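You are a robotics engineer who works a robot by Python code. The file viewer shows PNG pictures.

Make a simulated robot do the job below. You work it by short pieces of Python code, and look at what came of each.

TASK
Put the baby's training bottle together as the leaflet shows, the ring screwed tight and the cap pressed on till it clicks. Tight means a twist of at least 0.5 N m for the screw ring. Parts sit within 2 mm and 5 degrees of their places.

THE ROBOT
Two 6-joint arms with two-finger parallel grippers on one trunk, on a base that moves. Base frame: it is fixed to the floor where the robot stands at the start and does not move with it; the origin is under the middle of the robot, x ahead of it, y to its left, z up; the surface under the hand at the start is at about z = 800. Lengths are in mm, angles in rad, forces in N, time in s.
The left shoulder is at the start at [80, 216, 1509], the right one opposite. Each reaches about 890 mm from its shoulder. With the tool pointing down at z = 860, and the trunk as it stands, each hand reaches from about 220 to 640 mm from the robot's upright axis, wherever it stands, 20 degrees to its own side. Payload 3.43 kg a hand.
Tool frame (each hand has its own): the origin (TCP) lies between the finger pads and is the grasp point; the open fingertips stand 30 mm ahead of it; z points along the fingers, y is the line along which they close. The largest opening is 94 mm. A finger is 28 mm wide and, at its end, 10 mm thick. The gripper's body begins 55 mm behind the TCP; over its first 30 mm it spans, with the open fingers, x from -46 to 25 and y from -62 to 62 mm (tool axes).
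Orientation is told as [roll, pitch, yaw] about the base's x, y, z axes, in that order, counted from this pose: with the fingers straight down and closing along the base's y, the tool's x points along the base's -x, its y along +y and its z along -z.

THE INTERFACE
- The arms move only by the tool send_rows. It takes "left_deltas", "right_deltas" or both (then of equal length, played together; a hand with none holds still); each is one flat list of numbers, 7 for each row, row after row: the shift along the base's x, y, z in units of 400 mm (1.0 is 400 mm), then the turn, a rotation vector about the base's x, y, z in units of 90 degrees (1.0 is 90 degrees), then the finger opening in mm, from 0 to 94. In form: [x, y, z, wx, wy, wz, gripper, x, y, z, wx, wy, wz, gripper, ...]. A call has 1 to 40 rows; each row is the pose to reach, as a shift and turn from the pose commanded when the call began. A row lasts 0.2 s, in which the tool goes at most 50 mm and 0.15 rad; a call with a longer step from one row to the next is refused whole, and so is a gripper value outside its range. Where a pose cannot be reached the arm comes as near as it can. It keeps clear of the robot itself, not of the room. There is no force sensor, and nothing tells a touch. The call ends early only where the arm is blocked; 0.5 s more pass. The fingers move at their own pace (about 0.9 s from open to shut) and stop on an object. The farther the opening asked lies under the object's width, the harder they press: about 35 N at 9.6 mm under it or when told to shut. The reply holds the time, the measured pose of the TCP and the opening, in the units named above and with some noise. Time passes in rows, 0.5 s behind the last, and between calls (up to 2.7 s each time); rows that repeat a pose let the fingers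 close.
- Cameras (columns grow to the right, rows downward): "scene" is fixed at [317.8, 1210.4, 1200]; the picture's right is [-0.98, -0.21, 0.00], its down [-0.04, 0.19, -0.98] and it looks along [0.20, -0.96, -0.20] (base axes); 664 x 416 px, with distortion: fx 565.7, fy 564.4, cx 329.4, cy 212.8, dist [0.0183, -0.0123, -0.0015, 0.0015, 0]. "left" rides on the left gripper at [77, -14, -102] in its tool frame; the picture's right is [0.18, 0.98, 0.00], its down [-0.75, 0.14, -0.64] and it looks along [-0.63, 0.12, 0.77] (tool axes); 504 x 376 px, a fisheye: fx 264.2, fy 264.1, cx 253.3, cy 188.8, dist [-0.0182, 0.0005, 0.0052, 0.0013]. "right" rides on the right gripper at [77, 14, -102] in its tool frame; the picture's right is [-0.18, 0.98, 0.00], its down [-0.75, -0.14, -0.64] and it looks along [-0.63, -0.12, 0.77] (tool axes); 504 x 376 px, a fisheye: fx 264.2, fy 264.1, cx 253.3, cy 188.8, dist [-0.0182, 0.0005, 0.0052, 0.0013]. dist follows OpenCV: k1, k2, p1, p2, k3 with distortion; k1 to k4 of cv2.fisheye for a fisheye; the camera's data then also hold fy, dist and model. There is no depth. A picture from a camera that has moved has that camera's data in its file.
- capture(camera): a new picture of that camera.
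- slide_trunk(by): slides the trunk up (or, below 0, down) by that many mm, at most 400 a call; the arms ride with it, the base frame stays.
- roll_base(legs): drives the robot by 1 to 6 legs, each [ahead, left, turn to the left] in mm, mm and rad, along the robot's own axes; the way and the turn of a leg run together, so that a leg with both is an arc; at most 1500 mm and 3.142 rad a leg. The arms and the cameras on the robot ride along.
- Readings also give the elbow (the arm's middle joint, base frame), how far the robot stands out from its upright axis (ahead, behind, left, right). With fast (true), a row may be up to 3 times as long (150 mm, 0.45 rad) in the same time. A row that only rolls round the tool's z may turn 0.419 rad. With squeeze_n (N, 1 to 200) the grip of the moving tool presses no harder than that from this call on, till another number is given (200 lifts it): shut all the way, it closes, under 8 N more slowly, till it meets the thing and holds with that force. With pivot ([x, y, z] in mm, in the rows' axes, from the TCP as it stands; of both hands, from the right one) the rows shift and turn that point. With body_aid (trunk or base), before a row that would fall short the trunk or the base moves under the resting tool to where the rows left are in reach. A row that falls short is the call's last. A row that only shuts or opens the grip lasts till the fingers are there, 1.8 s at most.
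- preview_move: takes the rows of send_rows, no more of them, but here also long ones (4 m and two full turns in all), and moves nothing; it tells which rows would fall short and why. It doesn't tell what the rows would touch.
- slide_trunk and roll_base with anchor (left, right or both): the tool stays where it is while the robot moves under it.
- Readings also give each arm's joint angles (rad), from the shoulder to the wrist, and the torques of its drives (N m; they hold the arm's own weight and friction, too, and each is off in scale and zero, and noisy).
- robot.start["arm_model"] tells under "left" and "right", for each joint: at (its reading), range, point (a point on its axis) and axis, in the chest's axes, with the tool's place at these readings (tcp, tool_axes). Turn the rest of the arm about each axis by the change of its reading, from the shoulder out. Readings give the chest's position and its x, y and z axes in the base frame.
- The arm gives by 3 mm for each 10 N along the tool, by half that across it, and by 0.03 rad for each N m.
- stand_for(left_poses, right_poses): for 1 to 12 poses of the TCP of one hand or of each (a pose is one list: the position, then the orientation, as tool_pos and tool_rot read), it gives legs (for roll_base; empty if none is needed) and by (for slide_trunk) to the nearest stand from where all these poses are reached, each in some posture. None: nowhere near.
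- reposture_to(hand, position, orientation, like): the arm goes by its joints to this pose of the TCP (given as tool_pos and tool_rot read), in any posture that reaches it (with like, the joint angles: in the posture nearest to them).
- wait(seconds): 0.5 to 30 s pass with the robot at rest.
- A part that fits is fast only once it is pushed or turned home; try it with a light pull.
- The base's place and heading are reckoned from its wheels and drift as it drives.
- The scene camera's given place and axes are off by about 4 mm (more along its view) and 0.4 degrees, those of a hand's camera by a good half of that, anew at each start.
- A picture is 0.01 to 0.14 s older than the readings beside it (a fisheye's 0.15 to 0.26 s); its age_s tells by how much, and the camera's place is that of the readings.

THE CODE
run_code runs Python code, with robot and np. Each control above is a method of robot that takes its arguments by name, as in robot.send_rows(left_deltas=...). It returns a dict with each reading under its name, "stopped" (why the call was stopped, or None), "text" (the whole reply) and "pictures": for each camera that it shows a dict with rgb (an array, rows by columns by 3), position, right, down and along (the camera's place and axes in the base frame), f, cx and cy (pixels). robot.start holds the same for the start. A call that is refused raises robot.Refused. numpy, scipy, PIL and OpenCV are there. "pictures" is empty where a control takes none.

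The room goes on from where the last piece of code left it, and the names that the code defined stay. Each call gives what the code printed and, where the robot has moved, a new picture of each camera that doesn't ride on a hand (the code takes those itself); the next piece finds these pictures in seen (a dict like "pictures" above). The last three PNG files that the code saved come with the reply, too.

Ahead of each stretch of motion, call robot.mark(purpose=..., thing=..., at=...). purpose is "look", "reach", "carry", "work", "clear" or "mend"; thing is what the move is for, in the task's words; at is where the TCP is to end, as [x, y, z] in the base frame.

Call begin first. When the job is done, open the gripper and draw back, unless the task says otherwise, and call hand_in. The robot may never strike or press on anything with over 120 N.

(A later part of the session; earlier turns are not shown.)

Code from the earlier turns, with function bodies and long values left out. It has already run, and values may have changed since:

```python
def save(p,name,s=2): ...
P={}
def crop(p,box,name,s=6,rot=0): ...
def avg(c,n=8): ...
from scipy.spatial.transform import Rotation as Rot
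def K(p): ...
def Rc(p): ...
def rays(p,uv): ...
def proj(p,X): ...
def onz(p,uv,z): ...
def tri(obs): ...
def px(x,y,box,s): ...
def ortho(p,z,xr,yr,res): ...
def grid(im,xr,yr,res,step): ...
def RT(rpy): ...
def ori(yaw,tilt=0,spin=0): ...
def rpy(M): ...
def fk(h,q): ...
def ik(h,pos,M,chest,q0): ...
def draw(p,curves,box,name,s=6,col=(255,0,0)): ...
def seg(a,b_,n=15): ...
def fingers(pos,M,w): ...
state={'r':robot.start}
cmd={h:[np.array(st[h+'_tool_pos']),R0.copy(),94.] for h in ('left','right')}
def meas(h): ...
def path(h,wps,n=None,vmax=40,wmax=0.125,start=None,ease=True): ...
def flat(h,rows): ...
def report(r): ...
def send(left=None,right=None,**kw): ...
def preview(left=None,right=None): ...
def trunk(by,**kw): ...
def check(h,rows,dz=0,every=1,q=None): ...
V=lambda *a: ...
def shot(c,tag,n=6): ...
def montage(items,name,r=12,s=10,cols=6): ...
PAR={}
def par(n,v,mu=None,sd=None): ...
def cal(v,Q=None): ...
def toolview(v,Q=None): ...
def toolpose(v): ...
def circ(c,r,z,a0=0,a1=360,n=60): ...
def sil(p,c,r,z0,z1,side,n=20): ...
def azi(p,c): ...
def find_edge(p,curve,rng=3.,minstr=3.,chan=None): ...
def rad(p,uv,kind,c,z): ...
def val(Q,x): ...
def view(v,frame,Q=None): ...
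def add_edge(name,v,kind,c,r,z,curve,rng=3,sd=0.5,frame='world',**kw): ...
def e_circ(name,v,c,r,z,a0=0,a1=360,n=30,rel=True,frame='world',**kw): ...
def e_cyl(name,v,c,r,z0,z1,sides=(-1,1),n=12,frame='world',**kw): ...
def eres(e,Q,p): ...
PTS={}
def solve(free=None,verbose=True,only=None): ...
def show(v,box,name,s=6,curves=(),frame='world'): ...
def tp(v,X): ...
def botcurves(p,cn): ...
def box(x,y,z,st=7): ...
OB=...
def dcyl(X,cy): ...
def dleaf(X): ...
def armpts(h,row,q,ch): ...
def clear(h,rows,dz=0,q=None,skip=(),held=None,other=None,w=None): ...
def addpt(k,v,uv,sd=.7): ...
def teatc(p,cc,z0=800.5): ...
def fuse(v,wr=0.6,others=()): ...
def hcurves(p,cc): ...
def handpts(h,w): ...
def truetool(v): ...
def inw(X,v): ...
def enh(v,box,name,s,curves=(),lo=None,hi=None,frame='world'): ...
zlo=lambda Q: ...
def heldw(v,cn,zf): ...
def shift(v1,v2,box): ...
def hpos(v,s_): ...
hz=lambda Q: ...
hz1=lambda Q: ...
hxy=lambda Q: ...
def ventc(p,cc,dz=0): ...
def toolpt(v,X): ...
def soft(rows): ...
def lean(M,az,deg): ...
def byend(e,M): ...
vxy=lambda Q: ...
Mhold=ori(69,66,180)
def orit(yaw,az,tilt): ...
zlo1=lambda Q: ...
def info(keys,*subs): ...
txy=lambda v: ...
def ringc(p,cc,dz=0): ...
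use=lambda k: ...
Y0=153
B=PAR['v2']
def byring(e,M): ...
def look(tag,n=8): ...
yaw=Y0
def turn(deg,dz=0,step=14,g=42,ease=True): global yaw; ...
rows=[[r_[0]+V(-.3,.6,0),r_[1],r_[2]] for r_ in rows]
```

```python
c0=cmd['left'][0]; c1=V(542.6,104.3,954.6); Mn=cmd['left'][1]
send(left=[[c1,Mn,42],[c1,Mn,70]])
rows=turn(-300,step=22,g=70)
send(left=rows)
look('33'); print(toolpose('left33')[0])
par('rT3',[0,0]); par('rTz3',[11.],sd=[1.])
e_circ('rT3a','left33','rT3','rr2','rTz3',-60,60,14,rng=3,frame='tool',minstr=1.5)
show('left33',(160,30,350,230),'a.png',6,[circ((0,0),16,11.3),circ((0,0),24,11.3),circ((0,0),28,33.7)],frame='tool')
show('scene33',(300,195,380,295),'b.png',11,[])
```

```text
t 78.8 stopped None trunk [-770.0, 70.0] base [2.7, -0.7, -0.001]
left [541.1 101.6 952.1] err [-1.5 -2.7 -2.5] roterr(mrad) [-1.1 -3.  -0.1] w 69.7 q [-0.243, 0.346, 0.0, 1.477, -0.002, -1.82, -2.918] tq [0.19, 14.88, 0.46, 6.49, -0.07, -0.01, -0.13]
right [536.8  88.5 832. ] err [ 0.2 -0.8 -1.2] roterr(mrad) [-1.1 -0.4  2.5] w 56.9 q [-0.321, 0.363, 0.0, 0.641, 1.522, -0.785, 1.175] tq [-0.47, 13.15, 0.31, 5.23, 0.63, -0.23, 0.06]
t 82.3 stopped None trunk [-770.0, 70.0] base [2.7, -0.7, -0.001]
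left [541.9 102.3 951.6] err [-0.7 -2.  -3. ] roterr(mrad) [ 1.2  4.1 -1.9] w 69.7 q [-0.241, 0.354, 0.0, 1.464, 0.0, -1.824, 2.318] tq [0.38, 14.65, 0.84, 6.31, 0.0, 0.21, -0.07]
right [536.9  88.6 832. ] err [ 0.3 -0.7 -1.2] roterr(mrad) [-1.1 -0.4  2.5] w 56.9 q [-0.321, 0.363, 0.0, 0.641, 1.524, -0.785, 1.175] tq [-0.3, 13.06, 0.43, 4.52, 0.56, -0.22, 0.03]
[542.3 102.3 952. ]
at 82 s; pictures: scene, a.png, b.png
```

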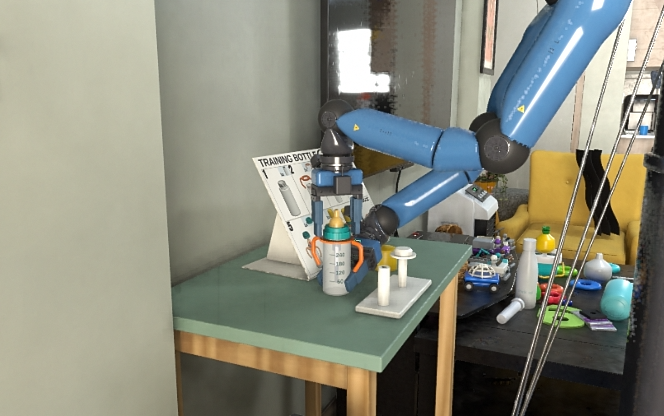

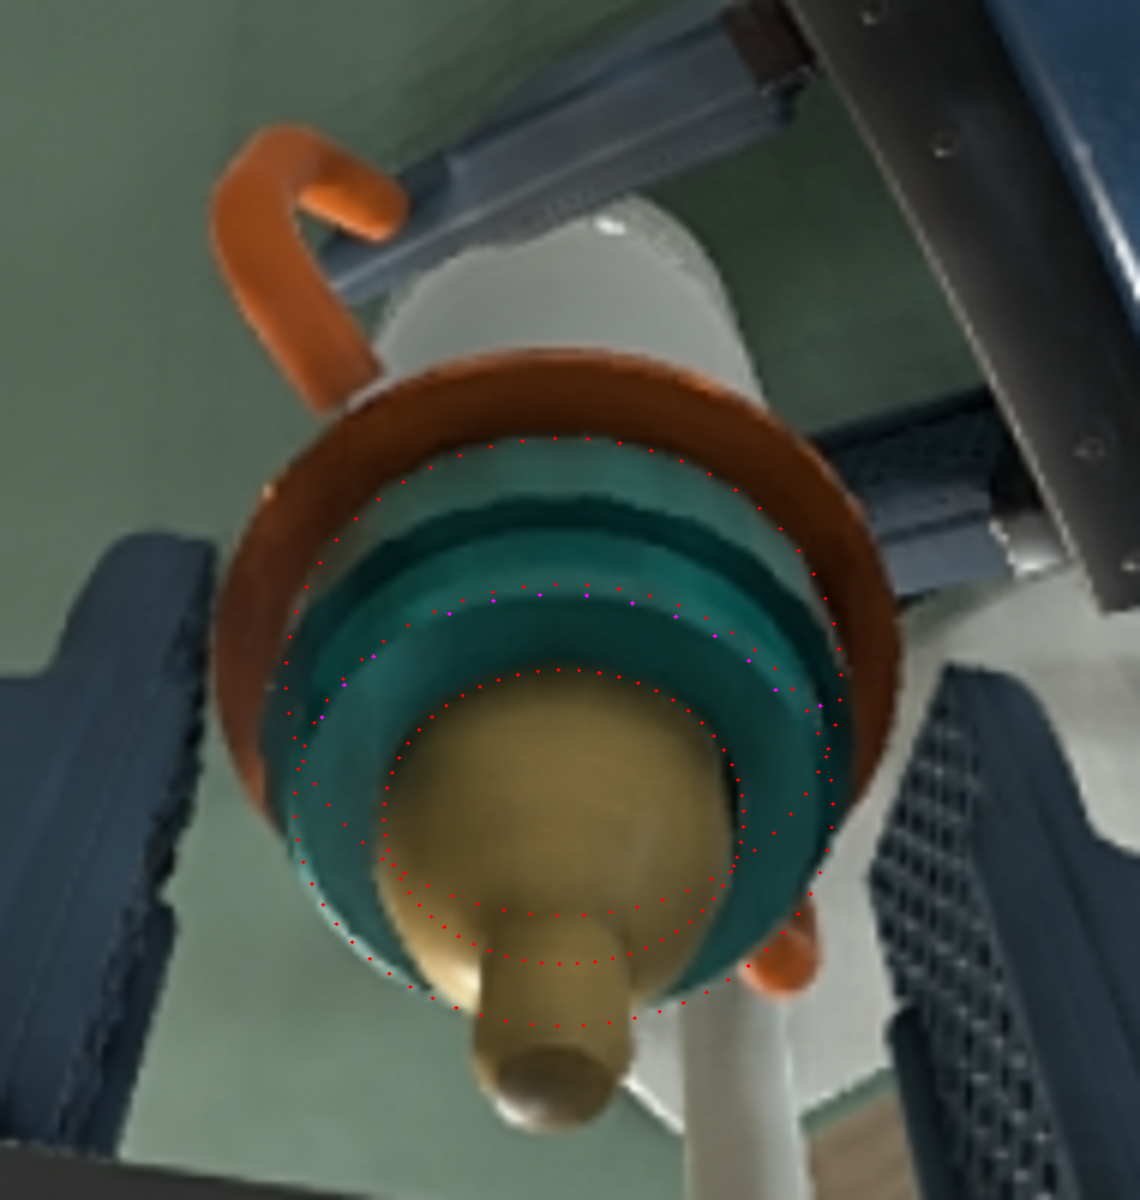

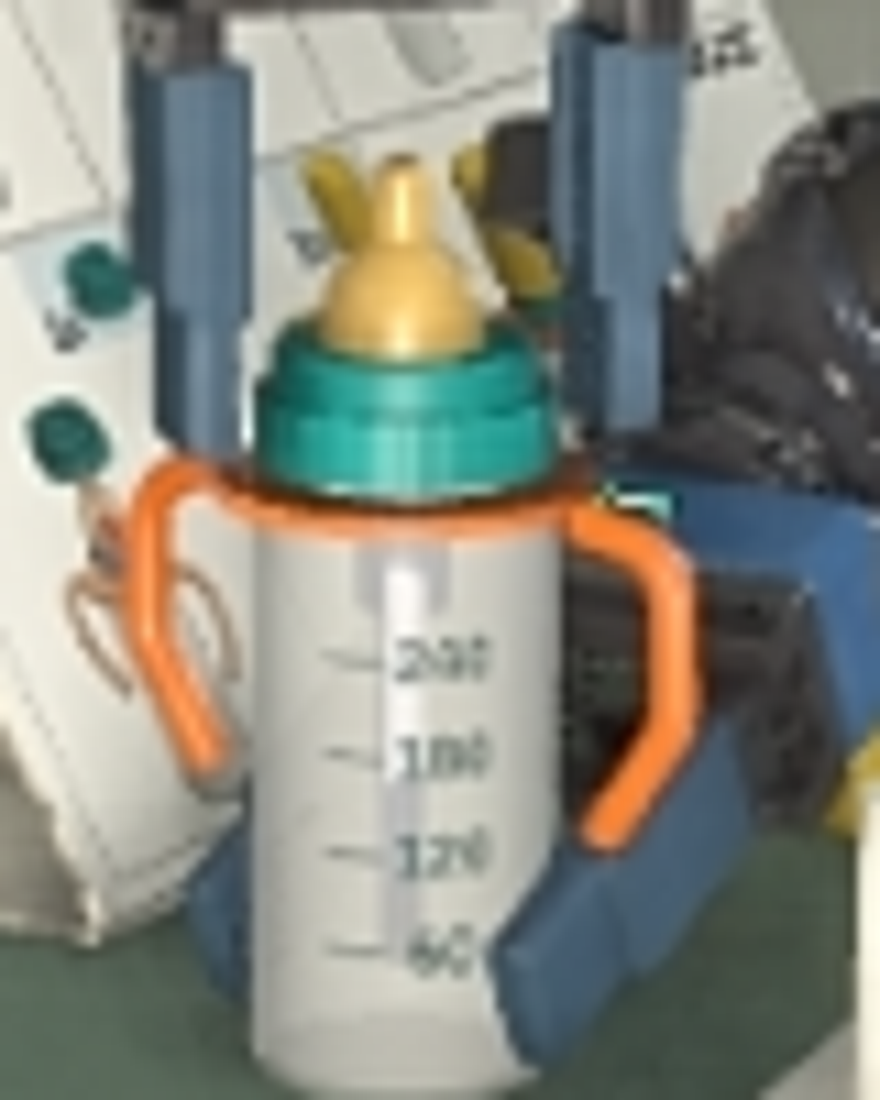

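```python
c1=cmd['left'][0]+V(.3,0,0); Mn=cmd['left'][1]
send(left=[[c1,Mn,42]])
def quiet(**k):
    import io,contextlib
    with contextlib.redirect_stdout(io.StringIO()): r=send(**k)
    p,M=meas('left'); e=1000*Rot.from_matrix(M@cmd['left'][1].T).as_rotvec()
    print('yaw',yaw,'pos',p,'lag mrad',e,'tqL',r['left_joint torques'],'tqR',r['right_joint torques'],'w',r['left_width'],r['right_width'],r['stopped'])
    return r,e[2]
for i in range(7):
    r,lag=quiet(left=turn(36,dz=-0.45,step=12,ease=False))
    if r['left_joint torques'][6]<-0.38 or lag>14 or r['stopped']: break
look('34'); print(toolpose('left34')[0])
show('scene34',(300,195,380,295),'b.png',11,[])
crop(P['right34'],(60,0,400,130),'c.png',4)
```

```text
t 83.0 stopped None trunk [-770.0, 70.0] base [2.7, -0.7, -0.001]
left [542.  102.2 952.1] err [-0.9 -2.1 -2.5] roterr(mrad) [ 3.8 -4.8  0.1] w 55.6 q [-0.243, 0.349, 0.0, 1.473, -0.003, -1.819, 2.318] tq [0.56, 13.8, 0.42, 6.45, 0.02, 0.06, -0.12]
right [536.9  88.6 832. ] err [ 0.3 -0.7 -1.2] roterr(mrad) [-1.1 -0.4  0.5] w 56.9 q [-0.321, 0.363, 0.0, 0.641, 1.524, -0.785, 1.175] tq [-0.39, 12.87, 0.36, 4.63, 0.63, -0.2, -0.02]
yaw 83 pos [541.9 102.2 951.7] lag mrad [-0.4 -3.   2.4] tqL [-1.18, 14.85, -0.45, 6.29, 0.08, 0.24, -0.14] tqR [-0.38, 12.88, 0.34, 4.34, 0.52, -0.6, -0.15] w 55.6 56.9 None
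yaw 47 pos [542.1 102.3 951.4] lag mrad [-0.8  2.1  0.7] tqL [0.2, 15.45, 0.52, 6.58, -0.16, 0.57, -0.09] tqR [-1.2, 12.71, 0.24, 4.14, 0.28, -0.58, -0.09] w 55.6 56.9 None
yaw 11 pos [542.5 102.3 951.5] lag mrad [-3.7  3.4 -2. ] tqL [-0.01, 15.39, 0.0, 6.05, -0.13, 0.33, -0.2] tqR [-1.31, 11.7, 0.3, 4.46, 0.13, -0.49, -0.17] w 55.6 56.9 None
yaw -25 pos [542.7 102.5 951.1] lag mrad [ 0.3  5.4 -1.7] tqL [-0.61, 15.46, 0.35, 7.12, 0.1, 0.52, -0.14] tqR [-1.46, 12.28, 0.28, 4.05, 0.3, -0.89, -0.24] w 55.6 56.9 None
yaw -61 pos [541.6 101.4 951.1] lag mrad [ 4.4  2.4 -1.3] tqL [-0.71, 14.58, -0.04, 6.53, 0.24, 0.78, -0.21] tqR [-2.38, 11.99, 0.27, 4.85, 0.38, -0.8, -0.15] w 55.6 56.9 None
yaw -97 pos [543.3 102.1 950.1] lag mrad [-2.1 -0.8 28. ] tqL [-1.52, 13.26, 0.18, 5.63, 0.18, -0.21, -1.0] tqR [-1.58, 12.6, 0.18, 3.99, -0.03, -1.12, -0.27] w 55.7 56.9 None
[543.2 102.1 951. ]
at 89 s; pictures: scene, b.png, c.png
```

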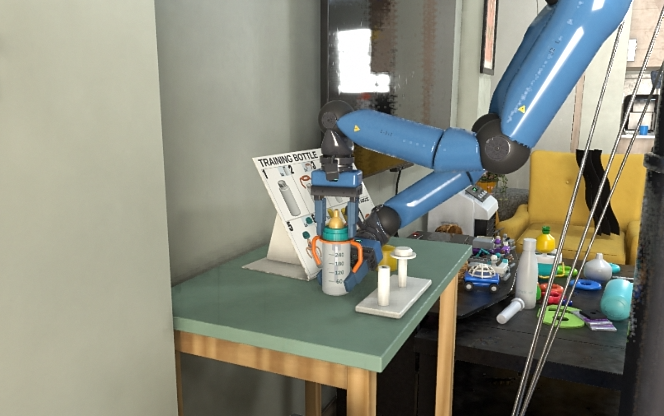

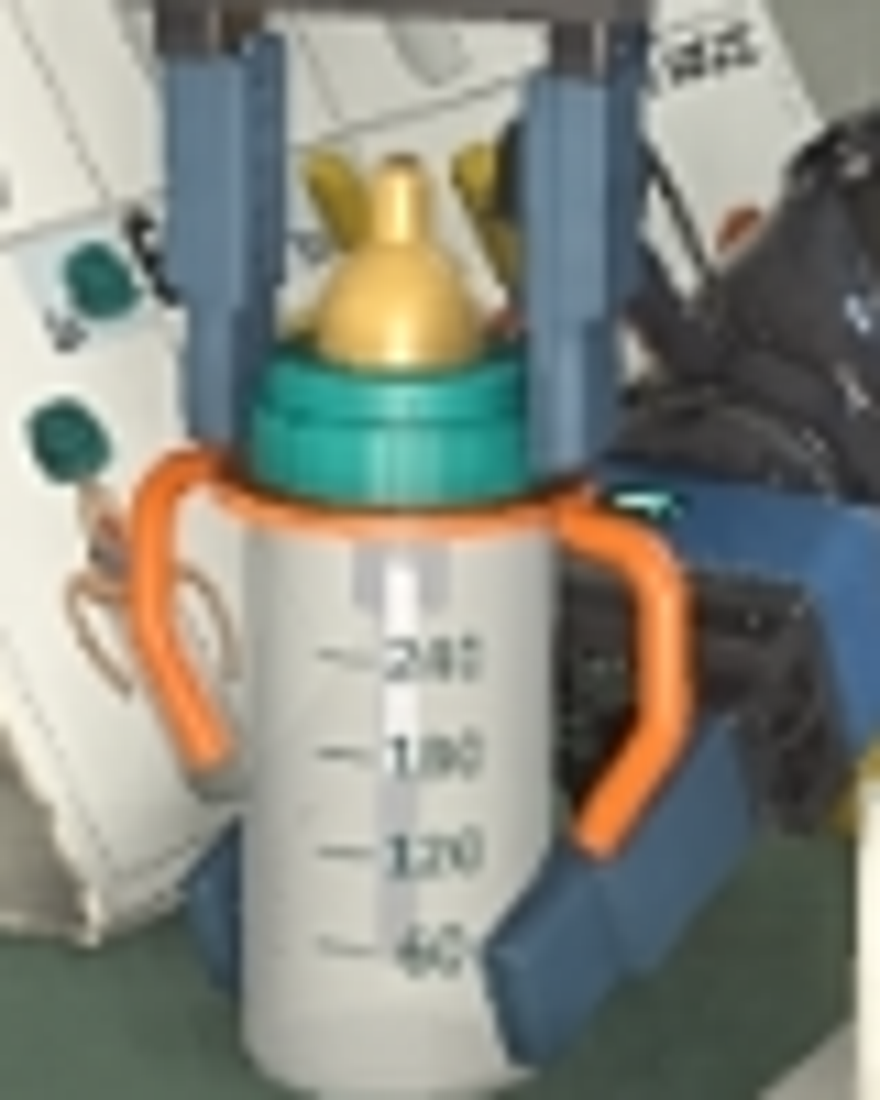

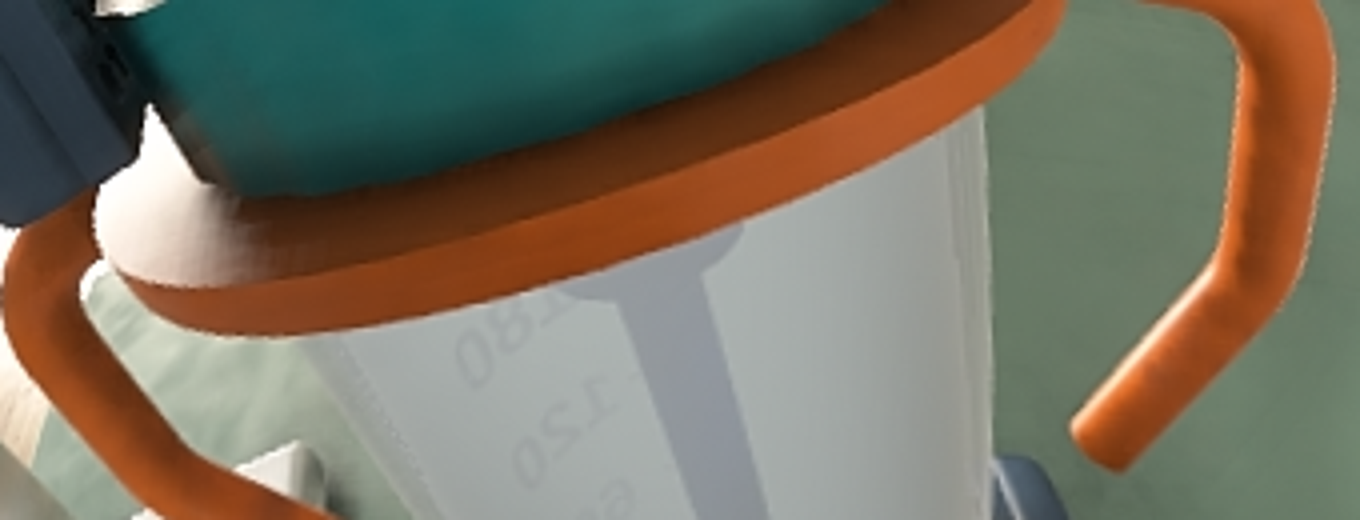

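```python
B=V(542.8,102.0); CP=PAR['cap0']
OB['bottle']=[(*B,30,800,912),(*B,36,912,916),(*B,28,916,931),(*B,25.5,931,940),(*B,15.5,938,958),(*B,6.5,958,976)]
cl,Ml,_=cmd['left']; cr=cmd['right'][0]
opl=[[cl+V(0,0,1.5),ori(yaw+1.5,0),42],[cl+V(0,0,1.5),ori(yaw+1.5,0),78]]
opr=[[cr,Mhold,45],[cr,Mhold,45]]
rl=path('left',[(cl+V(0,18,22),ori(-95,0),80),(V(552,220,995),ori(-90,0),86),(V(565,345,1000),ori(-80,0),90)],start=opl[1],vmax=36)
Mc=ori(-78,0)
opr2=[[cr,Mhold,72]]
rr=soft(path('right',[(cr-30*Mhold[:,2]+V(0,0,1),Mhold,74),(V(516,32,885),orit(-108,69,54),76),(V(490,-35,912),orit(-95,69,26),78),(V(CP[0]+1,CP[1]+3,903),orit(-81,69,3),78),(V(CP[0],CP[1]-.5,893),Mc,78)],start=opr2[0],vmax=30,wmax=.14))
clear('left',rl,other=rr); clear('right',rr,other=rl); clear('right',rr[3:],other=rl[3:]); preview(left=rl,right=rr)
for r_ in rr[:7]: print(Mhold.T@(r_[0]-cr))
```

```text
left 11 rows {'bottle': (10.8, 0), 'handles': (13.9, 0), 'ik': (-0.0, 10), 'other': (55.3, 0)} q4min 85 q6min -112 q7 -95..-82
right 15 rows {'bottle': (5.0, 0), 'hpost': (33.2, 0), 'cap': (15.5, 14), 'handles': (2.4, 1), 'rack': (26.8, 0), 'leaf': (42.2, 0), 'table': (10.3, 0), 'ik': (-0.0, 14), 'other': (55.3, 0)} q4min 43 q6min -99 q7 72..111
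right 12 rows {'bottle': (22.0, 0), 'hpost': (36.6, 0), 'cap': (15.5, 11), 'handles': (33.2, 0), 'rack': (49.4, 0), 'leaf': (59.5, 0), 'table': (50.5, 0), 'ik': (-0.0, 11)} q4min 74 q6min -99 q7 97..111
15 rows: every row is in reach
[-0.3 -0.  -7.1]
[  0.2  -0.1 -26.5]
[  9.1   0.5 -49.7]
[ 20.9   1.1 -70.4]
[ 24.    1.5 -89.3]
[  25.1    1.9 -108.4]
[  24.4    2.  -126.9]
at 89 s; pictures: scene
```

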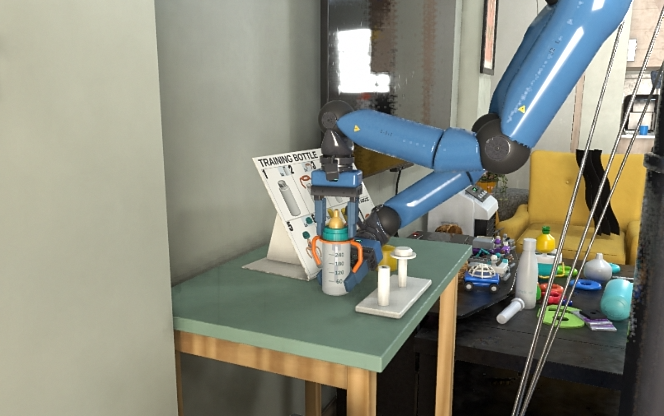

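```python
rr=soft(path('right',[(cr-18*Mhold[:,2],Mhold,72),(cr-35*Mhold[:,2]+V(0,0,1),Mhold,74),(V(516,32,885),orit(-108,69,54),76),(V(490,-35,912),orit(-95,69,26),78),(V(CP[0]+1,CP[1]+3,903),orit(-81,69,3),78),(V(CP[0],CP[1]-.5,893),Mc,78)],start=opr2[0],vmax=30,wmax=.14))
clear('right',rr,other=rl)
robot.mark(purpose='clear',thing='screw ring',at=list(rl[-1][0]))
send(left=opl)
send(right=opr2)
robot.mark(purpose='reach',thing='cap',at=[float(CP[0]),float(CP[1]),843])
send(left=rl,right=rr)
look('35')
def capc(p,cc,z0=800.5): return [circ(cc,PAR['rc'][0],z0),circ(cc,PAR['rc'][0],z0+43),circ(cc,25,z0+48)]
show('right35',(0,0,504,376),'a.png',3,capc(cal('right35'),CP)+[circ(B,35.7,915.7)])
show('scene35',(300,195,420,305),'b.png',10,capc(cal('scene35'),CP))
```

```text
right 15 rows {'bottle': (4.8, 0), 'hpost': (33.2, 0), 'cap': (14.1, 2), 'handles': (2.6, 1), 'rack': (27.0, 0), 'leaf': (42.3, 0), 'table': (10.2, 0), 'ik': (-0.0, 14), 'other': (54.8, 0)} q4min 43 q6min -99 q7 72..112
t 89.8 stopped None trunk [-770.0, 70.0] base [2.7, -0.7, -0.001]
left [543.1 101.9 950.6] err [ 0.2 -2.4 -2.8] roterr(mrad) [-1.1 -0.9 -1.2] w 78.4 q [-0.241, 0.351, 0.0, 1.464, 0.002, -1.815, -1.428] tq [0.11, 13.9, 0.84, 6.65, -0.1, -0.16, -0.04]
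right [536.5  88.5 831.5] err [-0.1 -0.8 -1.7] roterr(mrad) [-3.3 -0.5 -0.3] w 56.9 q [-0.321, 0.363, 0.0, 0.641, 1.524, -0.787, 1.175] tq [-0.12, 12.85, 0.18, 4.67, 0.6, -0.15, -0.04]
t 90.6 stopped None trunk [-770.0, 70.0] base [2.7, -0.7, -0.001]
left [543.1 101.8 950.5] err [ 0.2 -2.5 -2.9] roterr(mrad) [ 0.9 -1.1 -1.2] w 78.4 q [-0.241, 0.351, 0.0, 1.466, 0.002, -1.817, -1.428] tq [0.3, 14.24, 0.25, 6.98, -0.05, 0.05, -0.03]
right [536.7  88.3 831. ] err [ 0.1 -1.  -2.2] roterr(mrad) [-3.   0.3  1.5] w 71.8 q [-0.321, 0.365, 0.0, 0.637, 1.525, -0.787, 1.171] tq [-0.37, 14.15, 0.2, 5.28, 0.77, -0.39, 0.03]
t 93.9 stopped None trunk [-770.0, 70.0] base [2.7, -0.7, -0.001]
left [563.2 342.9 999. ] err [-1.8 -2.1 -1. ] roterr(mrad) [-3.  -0.5 -1.7] w 89.4 q [0.257, 0.445, 0.0, 1.471, 0.002, -1.915, -1.653] tq [0.53, 15.13, 0.73, 6.7, -0.1, 0.04, -0.07]
right [464.5 -84.4 890.6] err [ 1.3  0.  -2.4] roterr(mrad) [-4.5 -3.  -1.6] w 78.1 q [-0.33, 0.136, 0.0, 1.576, -0.003, -1.709, 1.693] tq [-0.68, 11.2, 0.29, 6.0, -0.05, -0.04, 0.08]
at 94 s; pictures: scene, a.png, b.png
```

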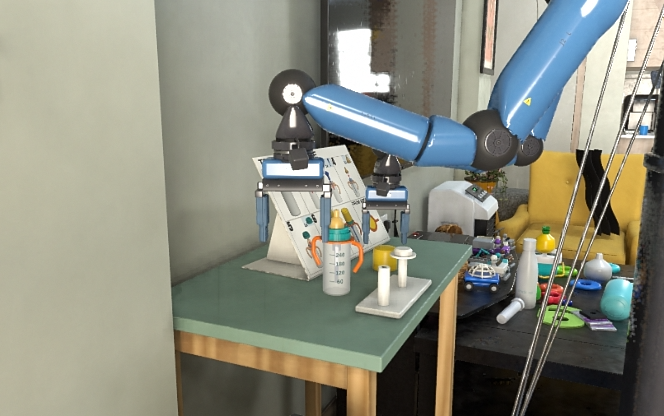

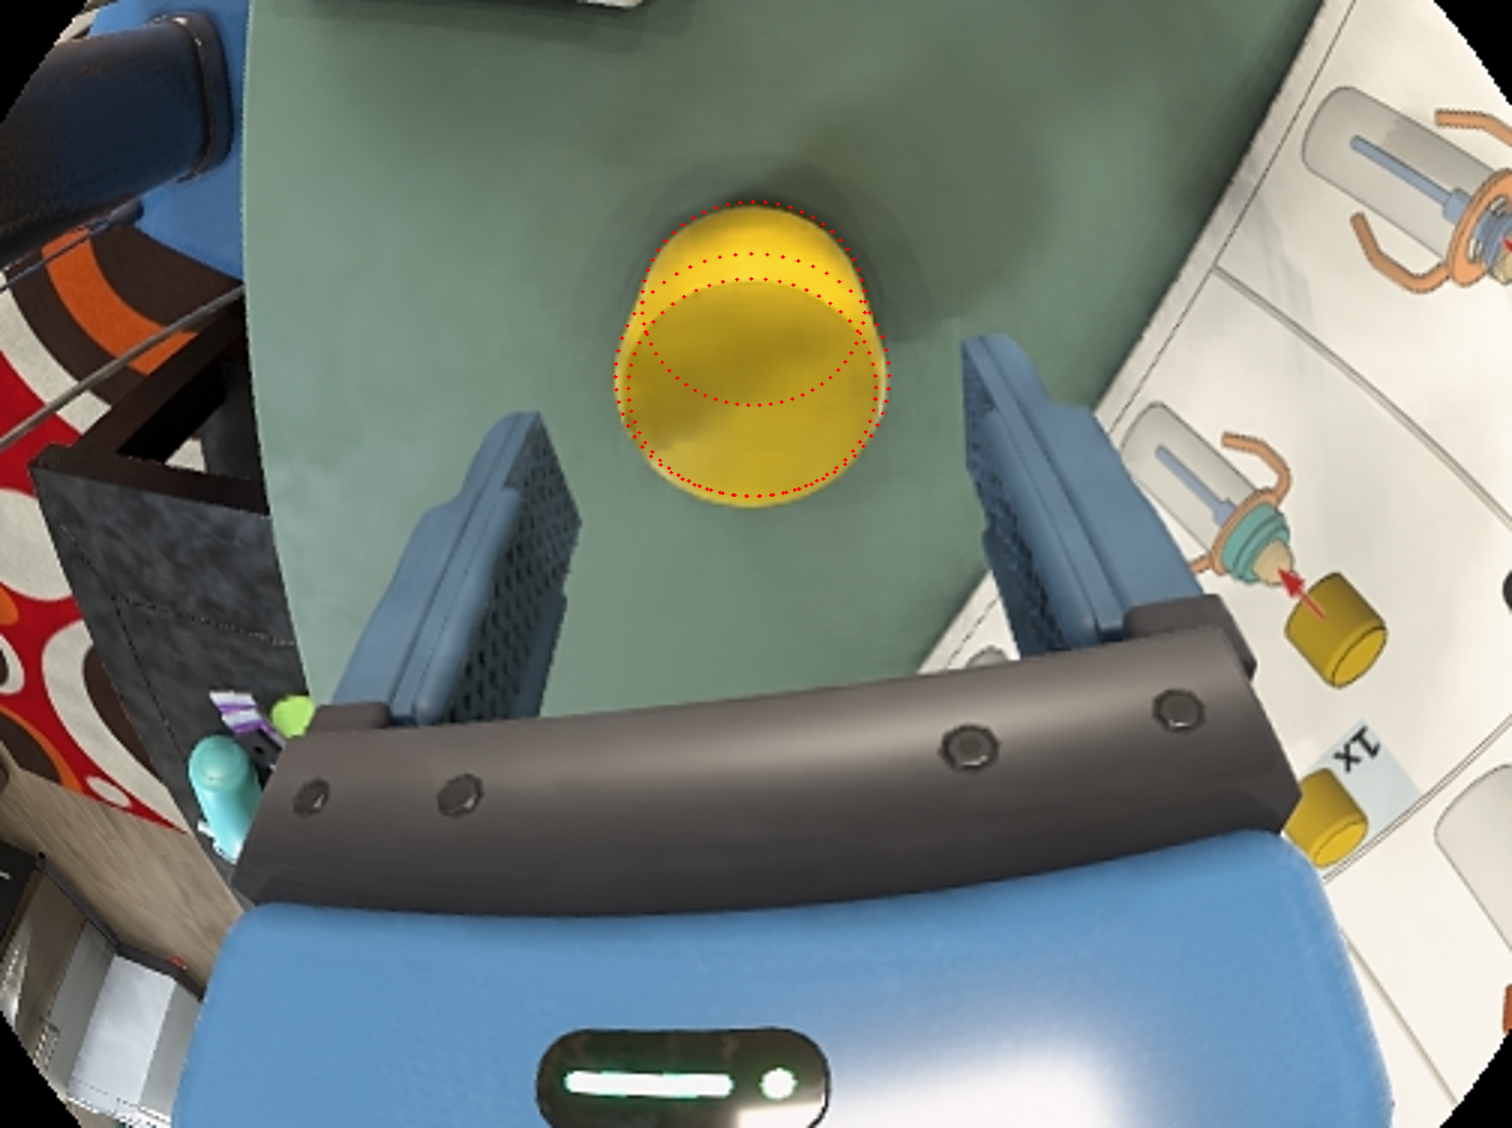

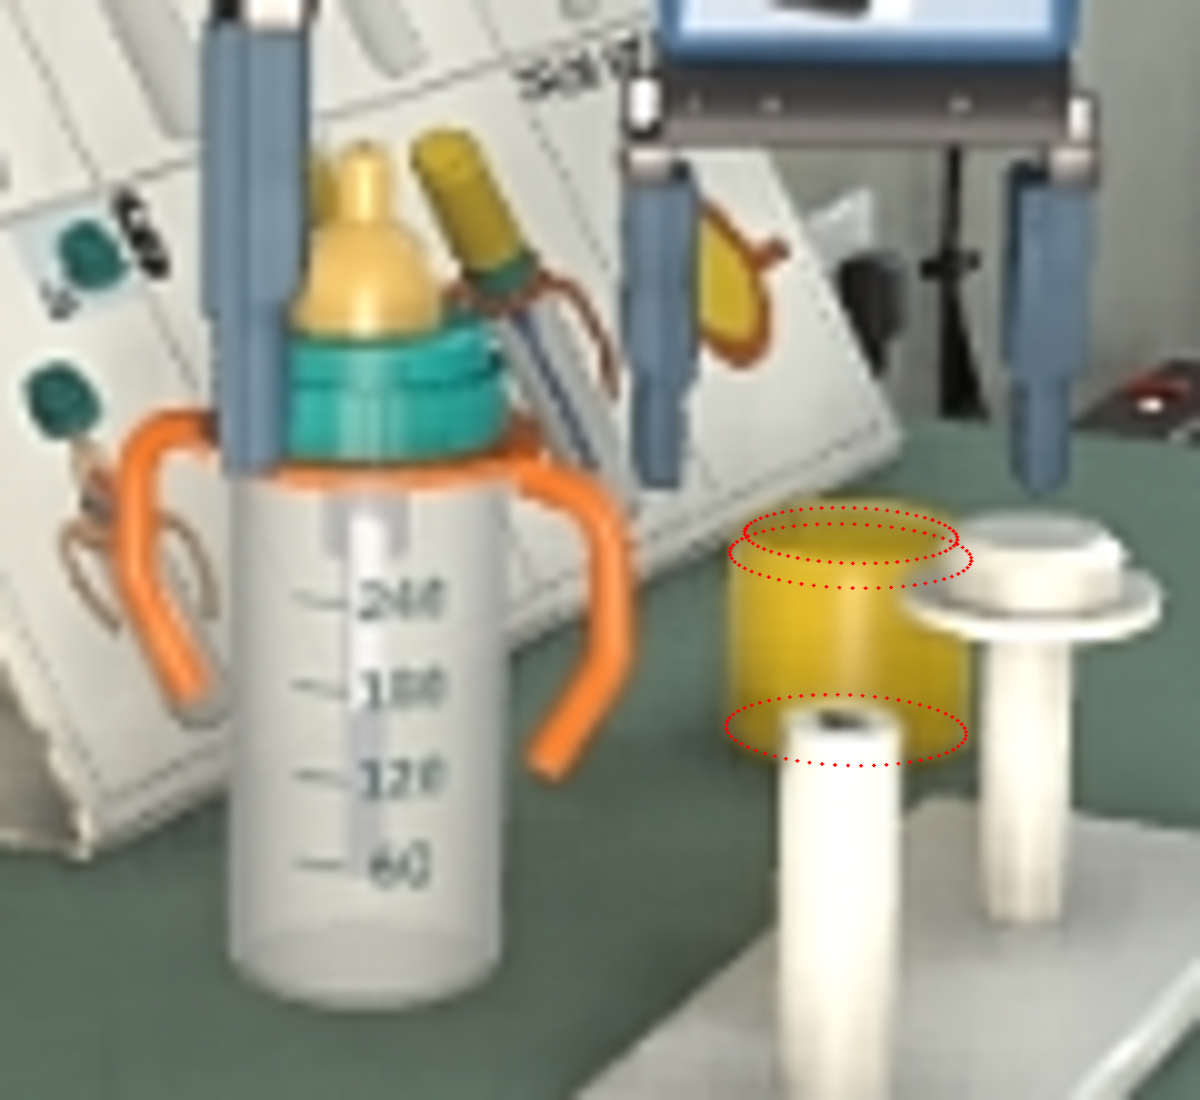

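```python
par('rct',[25.5]); par('zct',[849.5])
a=azi(cal('right35'),CP)
e_circ('cap35b','right35','cap0','rc','zt',-60,60,16,rng=3,chan=(1,.5,-1.5))
e_cyl('cap35c','right35','cap0','rc',812,838,n=8,rng=2.5,chan=(1,.5,-1.5))
e_circ('cap35t','right35','cap0','rct','zct',-60,60,16,rng=3.5)
e_circ('cap35f','right35','cap0','rct','zct',145,215,12,rng=5,chan=(1,.5,-1.5))
e_circ('cap35s','scene35','cap0','rct','zct',150,215,8,rng=2,chan=(1,.5,-1.5))
PTS['sf35a']=('scene35','world',toolpt('right35',(13.5,44,29.5)),px(657,489,(300,195),10),.6)
PTS['sf35b']=('scene35','world',toolpt('right35',(13.5,-44,29.5)),px(1040,493,(300,195),10),.6)
solve(free=['cap0','rc','hc','rct','zct','v_right35','v_right14','v_right2','v_right0'],only=lambda k:k.startswith('cap') or '35' in k or '14' in k or k in('BLright2','BRright2','BLright0','BRright0','TRright0'))
info(('v_right35',),'cap')
t,M=truetool('right35'); print('tool',t,'cap in tool',M.T@(np.r_[PAR['cap0'],830]-t))
show('right35',(195,55,310,180),'a.png',9)
```

```text
pt sf14 [-1.  -0.7]
cap0 [463.2 -84.1] +- [0.2 0.4]
rc [28.4] +- [0.1]
hc [842.3] +- [1.2]
rct [26.] +- [0.2]
zct [849.4] +- [0.5]
{'v_right35': [1.0, 0.2, 0.1, 0.3, -0.4, -1.3]}
cap_r2 24 0.05 0.16; cap_r0 25 0.01 0.16; cap_l41 8 0.09 0.16; cap_s-1 8 -0.13 0.19; cap14-1 8 0.17 0.07; cap141 8 0.02 0.06; cap14b 12 -0.00 0.16; cap35b 16 -0.06 0.10; cap35c-1 8 -0.04 0.09; cap35c1 8 -0.06 0.06; cap35t 15 0.03 0.08; cap35f 12 -0.06 0.11; cap35s 8 0.08 0.12; 
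tool [464.6 -84.2 891.9] cap in tool [ 0.5 -1.5 61.9]
at 94 s; pictures: a.png
```

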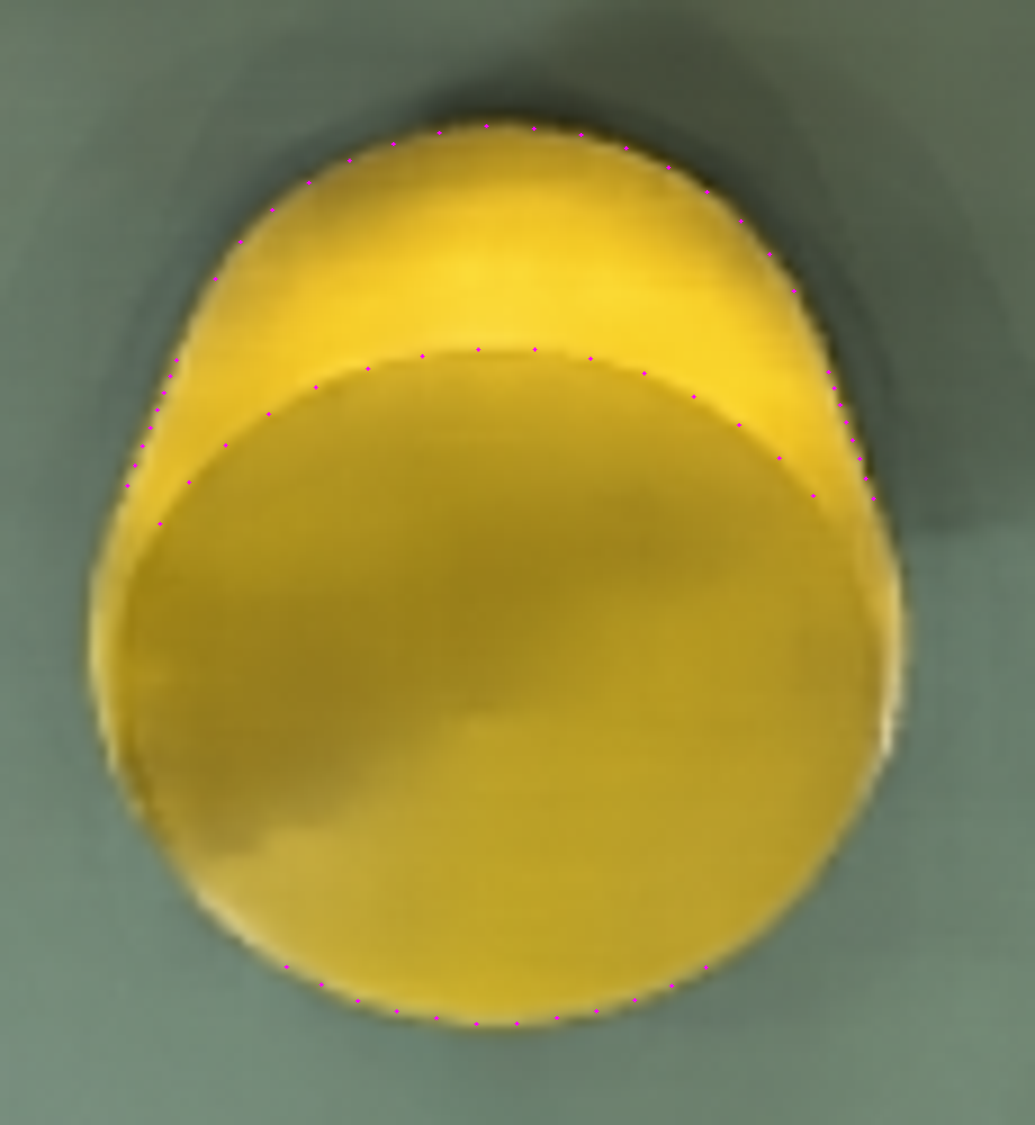

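```python
import inspect
c=PAR['cap0']
show('right35',(0,0,504,376),'a.png',2,[circ(c,26,849.4),circ(c,28.4,800.6)])
show('scene35',(150,130,520,340),'b.png',3,[circ(c,26,849.4),circ(c,28.4,800.6)])
print(truetool('right35'), meas('right'))
print(state['r']['right_joint angles'], state['r'].keys())
```

```text
(array([464.6, -84.2, 891.9]), array([[-0.2,  1. ,  0. ],
       [ 1. ,  0.2, -0. ],
       [-0. ,  0. , -1. ]])) (array([464.5, -84.4, 890.6]), array([[-0.2,  1. ,  0. ],
       [ 1. ,  0.2, -0. ],
       [-0. ,  0. , -1. ]]))
[-0.33, 0.136, 0.0, 1.576, -0.003, -1.709, 1.693] dict_keys(['stopped', 'text', 'clock', 'left_tool_pos', 'left_tool_rot', 'left_width', 'left_joint angles', 'left_joint torques', 'left_elbow', 'right_tool_pos', 'right_tool_rot', 'right_width', 'right_joint angles', 'right_joint torques', 'right_elbow', "left joints allow a turn about the tool's z of", "right joints allow a turn about the tool's z of", 'trunk travel left (down, up)', 'robot x, y, heading', 'stands out', 'chest position', 'chest axes', 'pictures'])
at 94 s; pictures: a.png, b.png
```

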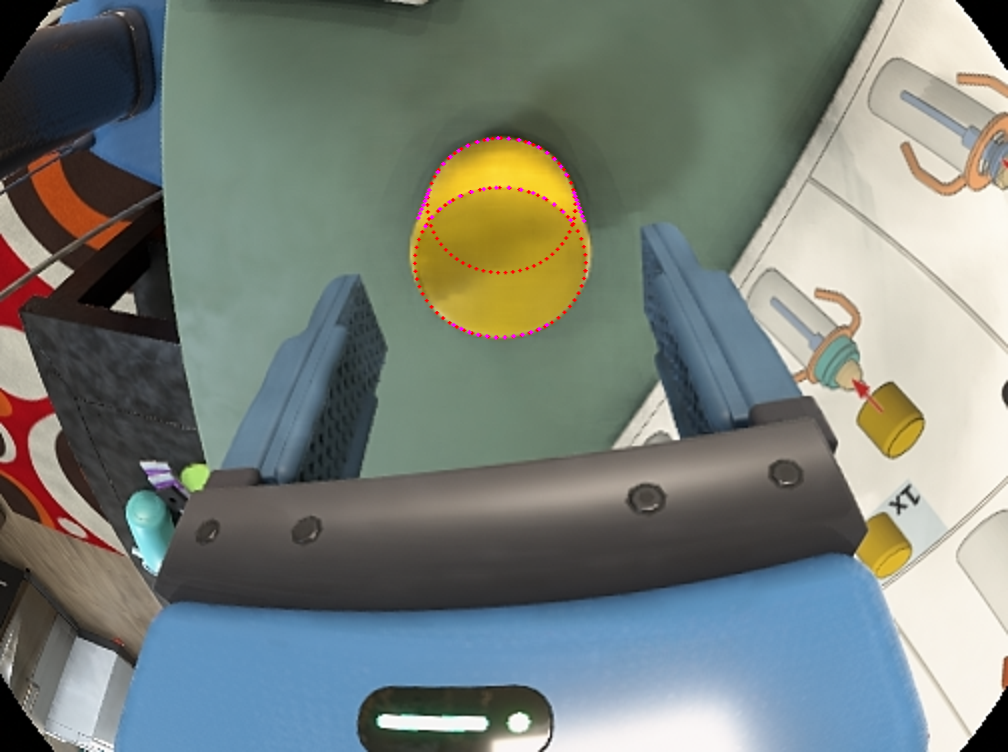

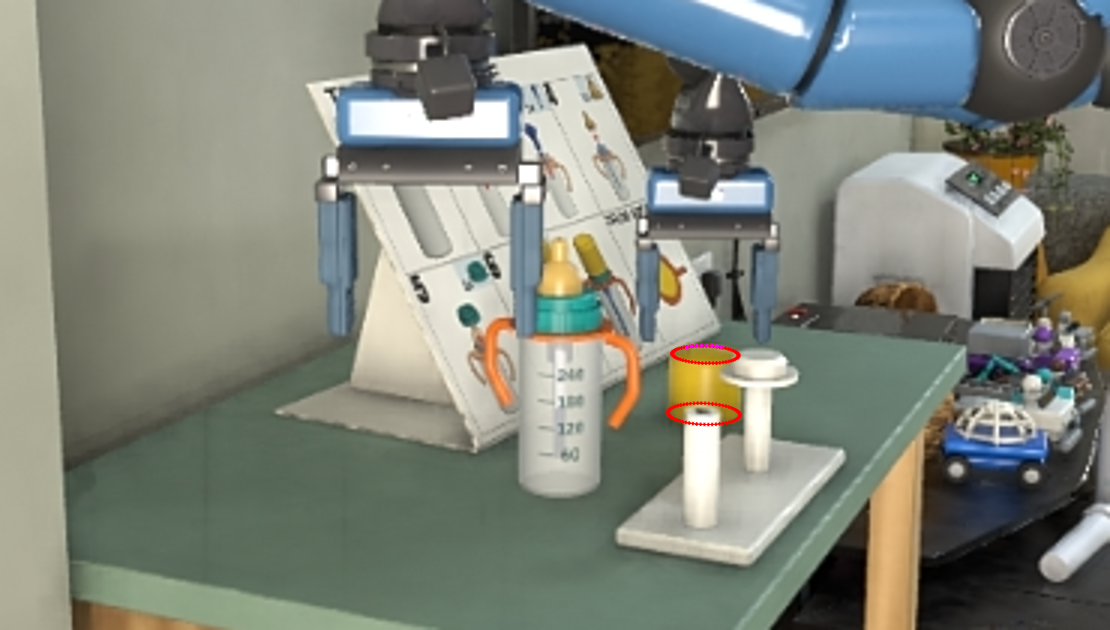

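```python
show('scene35',(360,230,420,290),'b.png',14,[circ(c,26,849.4),circ(c,28.4,800.6)])
crop(P['scene35'],(360,230,420,290),'a.png',14) if 'crop' in globals() else None
```

```text
at 94 s; pictures: b.png, a.png
```

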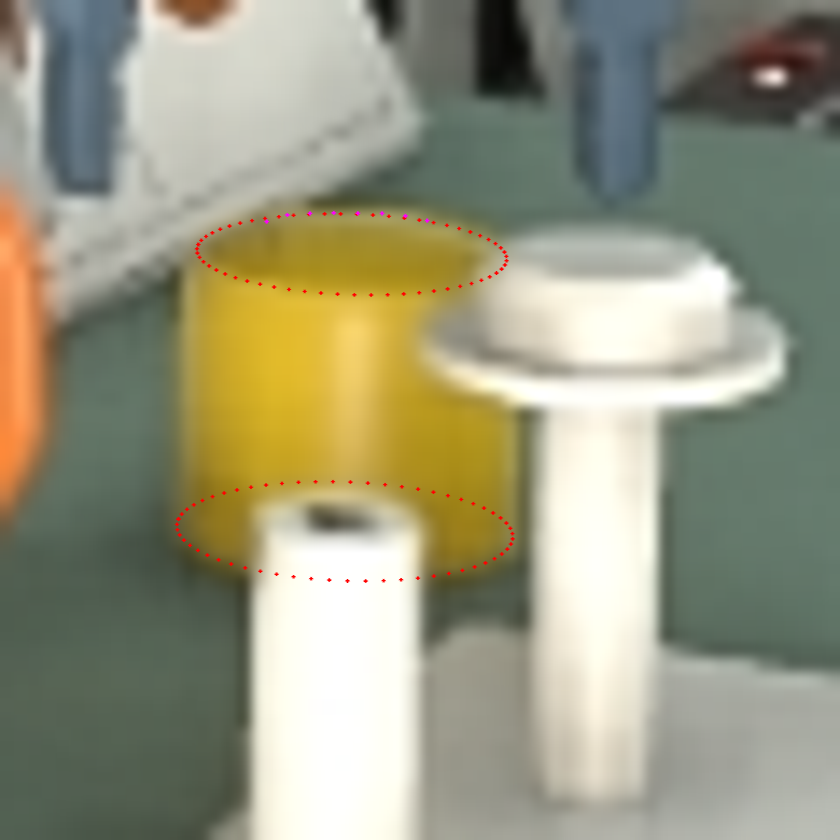

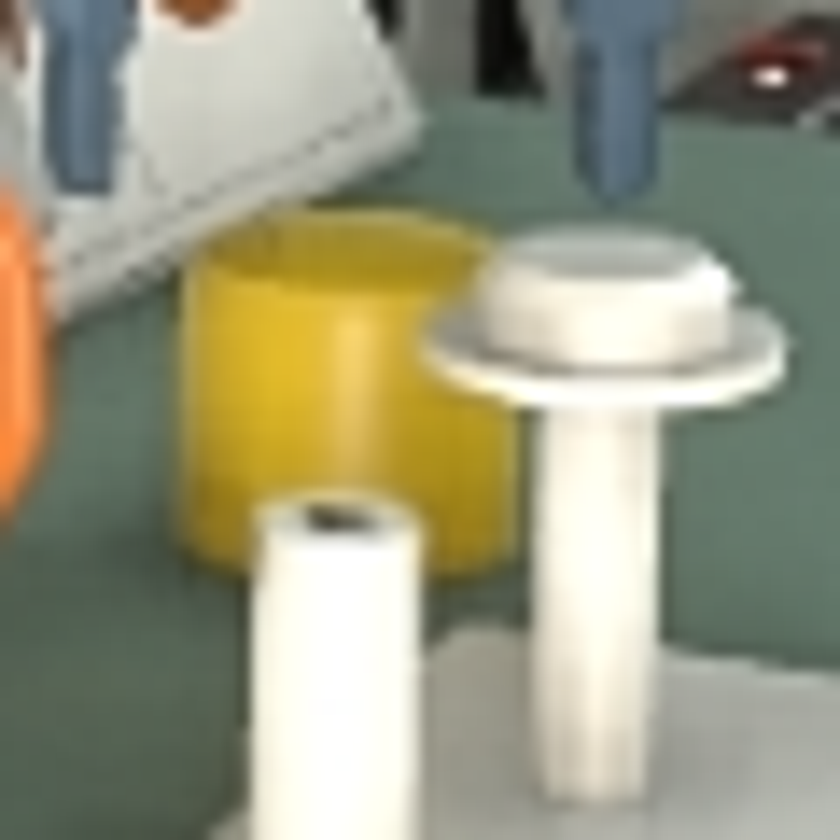

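```python
G=V(461.9,-84.3,844.5)
rows=path('right',[(G,Mc,72)],n=4)
clear('right',rows,skip=('cap',))
robot.mark(purpose='reach',thing='cap',at=[463.2,-84.1,843])
rows=rows+[[G,Mc,42.0]]
r=send(right=rows)
look('36')
print(r['right_width'],r['right_joint torques'])
crop(P['right36'],(0,0,504,376),'a.png',2)
```

```text
right 4 rows {'leaf': (56.6, 3), 'table': (14.0, 3), 'ik': (-0.0, 3)} q4min 83 q6min -98 q7 97..97
t 95.4 stopped None trunk [-770.0, 70.0] base [2.7, -0.7, -0.001]
left [563.3 343.  998.9] err [-1.7 -2.  -1.1] roterr(mrad) [-3.  -0.5 -1.7] w 89.4 q [0.257, 0.445, 0.0, 1.471, 0.002, -1.915, -1.653] tq [0.72, 15.38, 0.17, 6.35, -0.05, 0.05, -0.08]
right [461.  -83.7 842.6] err [-0.9  0.6 -1.9] roterr(mrad) [-3.7 -1.8 -4.6] w 55.7 q [-0.333, 0.14, 0.0, 1.417, -0.003, -1.557, 1.698] tq [-0.44, 10.95, 0.11, 6.2, 0.05, 0.07, 0.01]
55.7 [-0.44, 10.95, 0.11, 6.2, 0.05, 0.07, 0.01]
at 95 s; pictures: scene, a.png
```

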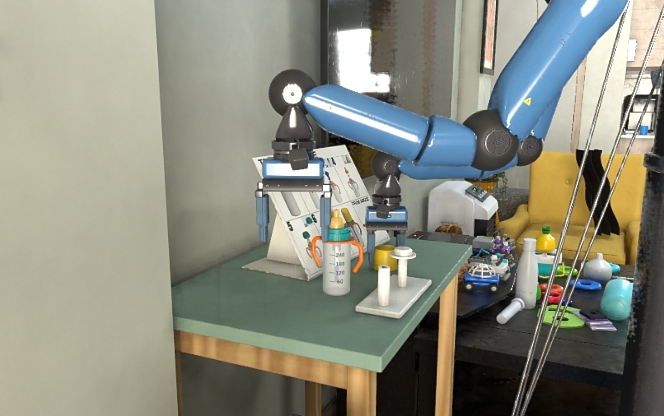

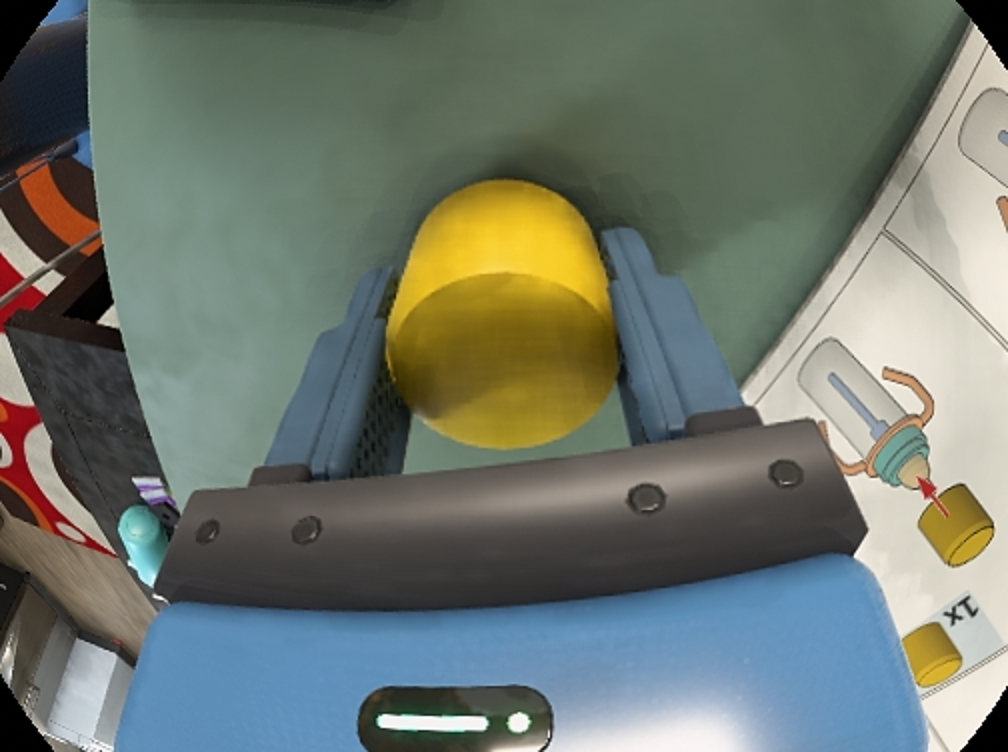

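```python
par('cT',[0,0]); par('cTb',[42.0]); par('cTt',[-6.8]); par('cT2',[0,0])
pv=toolview('right36')
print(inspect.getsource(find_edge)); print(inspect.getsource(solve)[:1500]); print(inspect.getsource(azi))
show('right36',(170,70,330,240),'a.png',6,[circ([0,0],28.4,42),circ([0,0],26,-6.8)],frame='tool')
```

```text
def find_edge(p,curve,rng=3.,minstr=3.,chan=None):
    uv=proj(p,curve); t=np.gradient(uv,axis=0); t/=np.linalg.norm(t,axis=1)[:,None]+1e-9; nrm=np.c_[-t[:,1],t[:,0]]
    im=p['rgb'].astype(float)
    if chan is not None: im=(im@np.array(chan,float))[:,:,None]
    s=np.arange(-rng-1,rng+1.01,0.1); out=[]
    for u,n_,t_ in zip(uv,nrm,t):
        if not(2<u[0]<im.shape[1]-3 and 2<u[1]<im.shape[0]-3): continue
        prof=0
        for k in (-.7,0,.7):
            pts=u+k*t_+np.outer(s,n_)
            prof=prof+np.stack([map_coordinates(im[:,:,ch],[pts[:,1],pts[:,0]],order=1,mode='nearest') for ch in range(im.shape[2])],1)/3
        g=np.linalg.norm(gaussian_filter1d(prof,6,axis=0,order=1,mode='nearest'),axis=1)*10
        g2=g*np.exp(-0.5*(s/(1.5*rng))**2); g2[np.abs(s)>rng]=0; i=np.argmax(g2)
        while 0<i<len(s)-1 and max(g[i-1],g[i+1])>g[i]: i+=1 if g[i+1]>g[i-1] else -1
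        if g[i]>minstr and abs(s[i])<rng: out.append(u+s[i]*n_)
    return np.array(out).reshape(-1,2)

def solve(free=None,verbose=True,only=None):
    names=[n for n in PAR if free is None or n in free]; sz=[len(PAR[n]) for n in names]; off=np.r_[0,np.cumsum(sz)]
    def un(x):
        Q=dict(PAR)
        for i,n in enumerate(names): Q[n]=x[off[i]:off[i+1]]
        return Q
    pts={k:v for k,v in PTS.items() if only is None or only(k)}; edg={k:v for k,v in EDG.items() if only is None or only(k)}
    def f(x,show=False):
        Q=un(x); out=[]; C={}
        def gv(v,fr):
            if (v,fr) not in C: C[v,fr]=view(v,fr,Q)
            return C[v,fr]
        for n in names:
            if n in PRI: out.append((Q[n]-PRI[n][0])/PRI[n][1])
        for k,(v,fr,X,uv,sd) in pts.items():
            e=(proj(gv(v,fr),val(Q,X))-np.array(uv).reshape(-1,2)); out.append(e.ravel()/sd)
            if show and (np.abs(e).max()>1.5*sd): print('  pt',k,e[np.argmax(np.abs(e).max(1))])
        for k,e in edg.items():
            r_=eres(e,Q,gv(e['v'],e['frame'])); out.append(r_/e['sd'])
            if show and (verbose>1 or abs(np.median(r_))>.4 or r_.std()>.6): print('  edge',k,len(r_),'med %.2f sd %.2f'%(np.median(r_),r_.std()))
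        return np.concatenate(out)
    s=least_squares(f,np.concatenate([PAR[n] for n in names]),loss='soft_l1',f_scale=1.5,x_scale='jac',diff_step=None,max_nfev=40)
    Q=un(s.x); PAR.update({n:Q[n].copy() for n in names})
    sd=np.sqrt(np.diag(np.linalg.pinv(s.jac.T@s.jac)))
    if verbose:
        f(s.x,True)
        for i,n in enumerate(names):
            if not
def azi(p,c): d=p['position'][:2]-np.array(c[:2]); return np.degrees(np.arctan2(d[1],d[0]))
at 95 s; pictures: a.png
```

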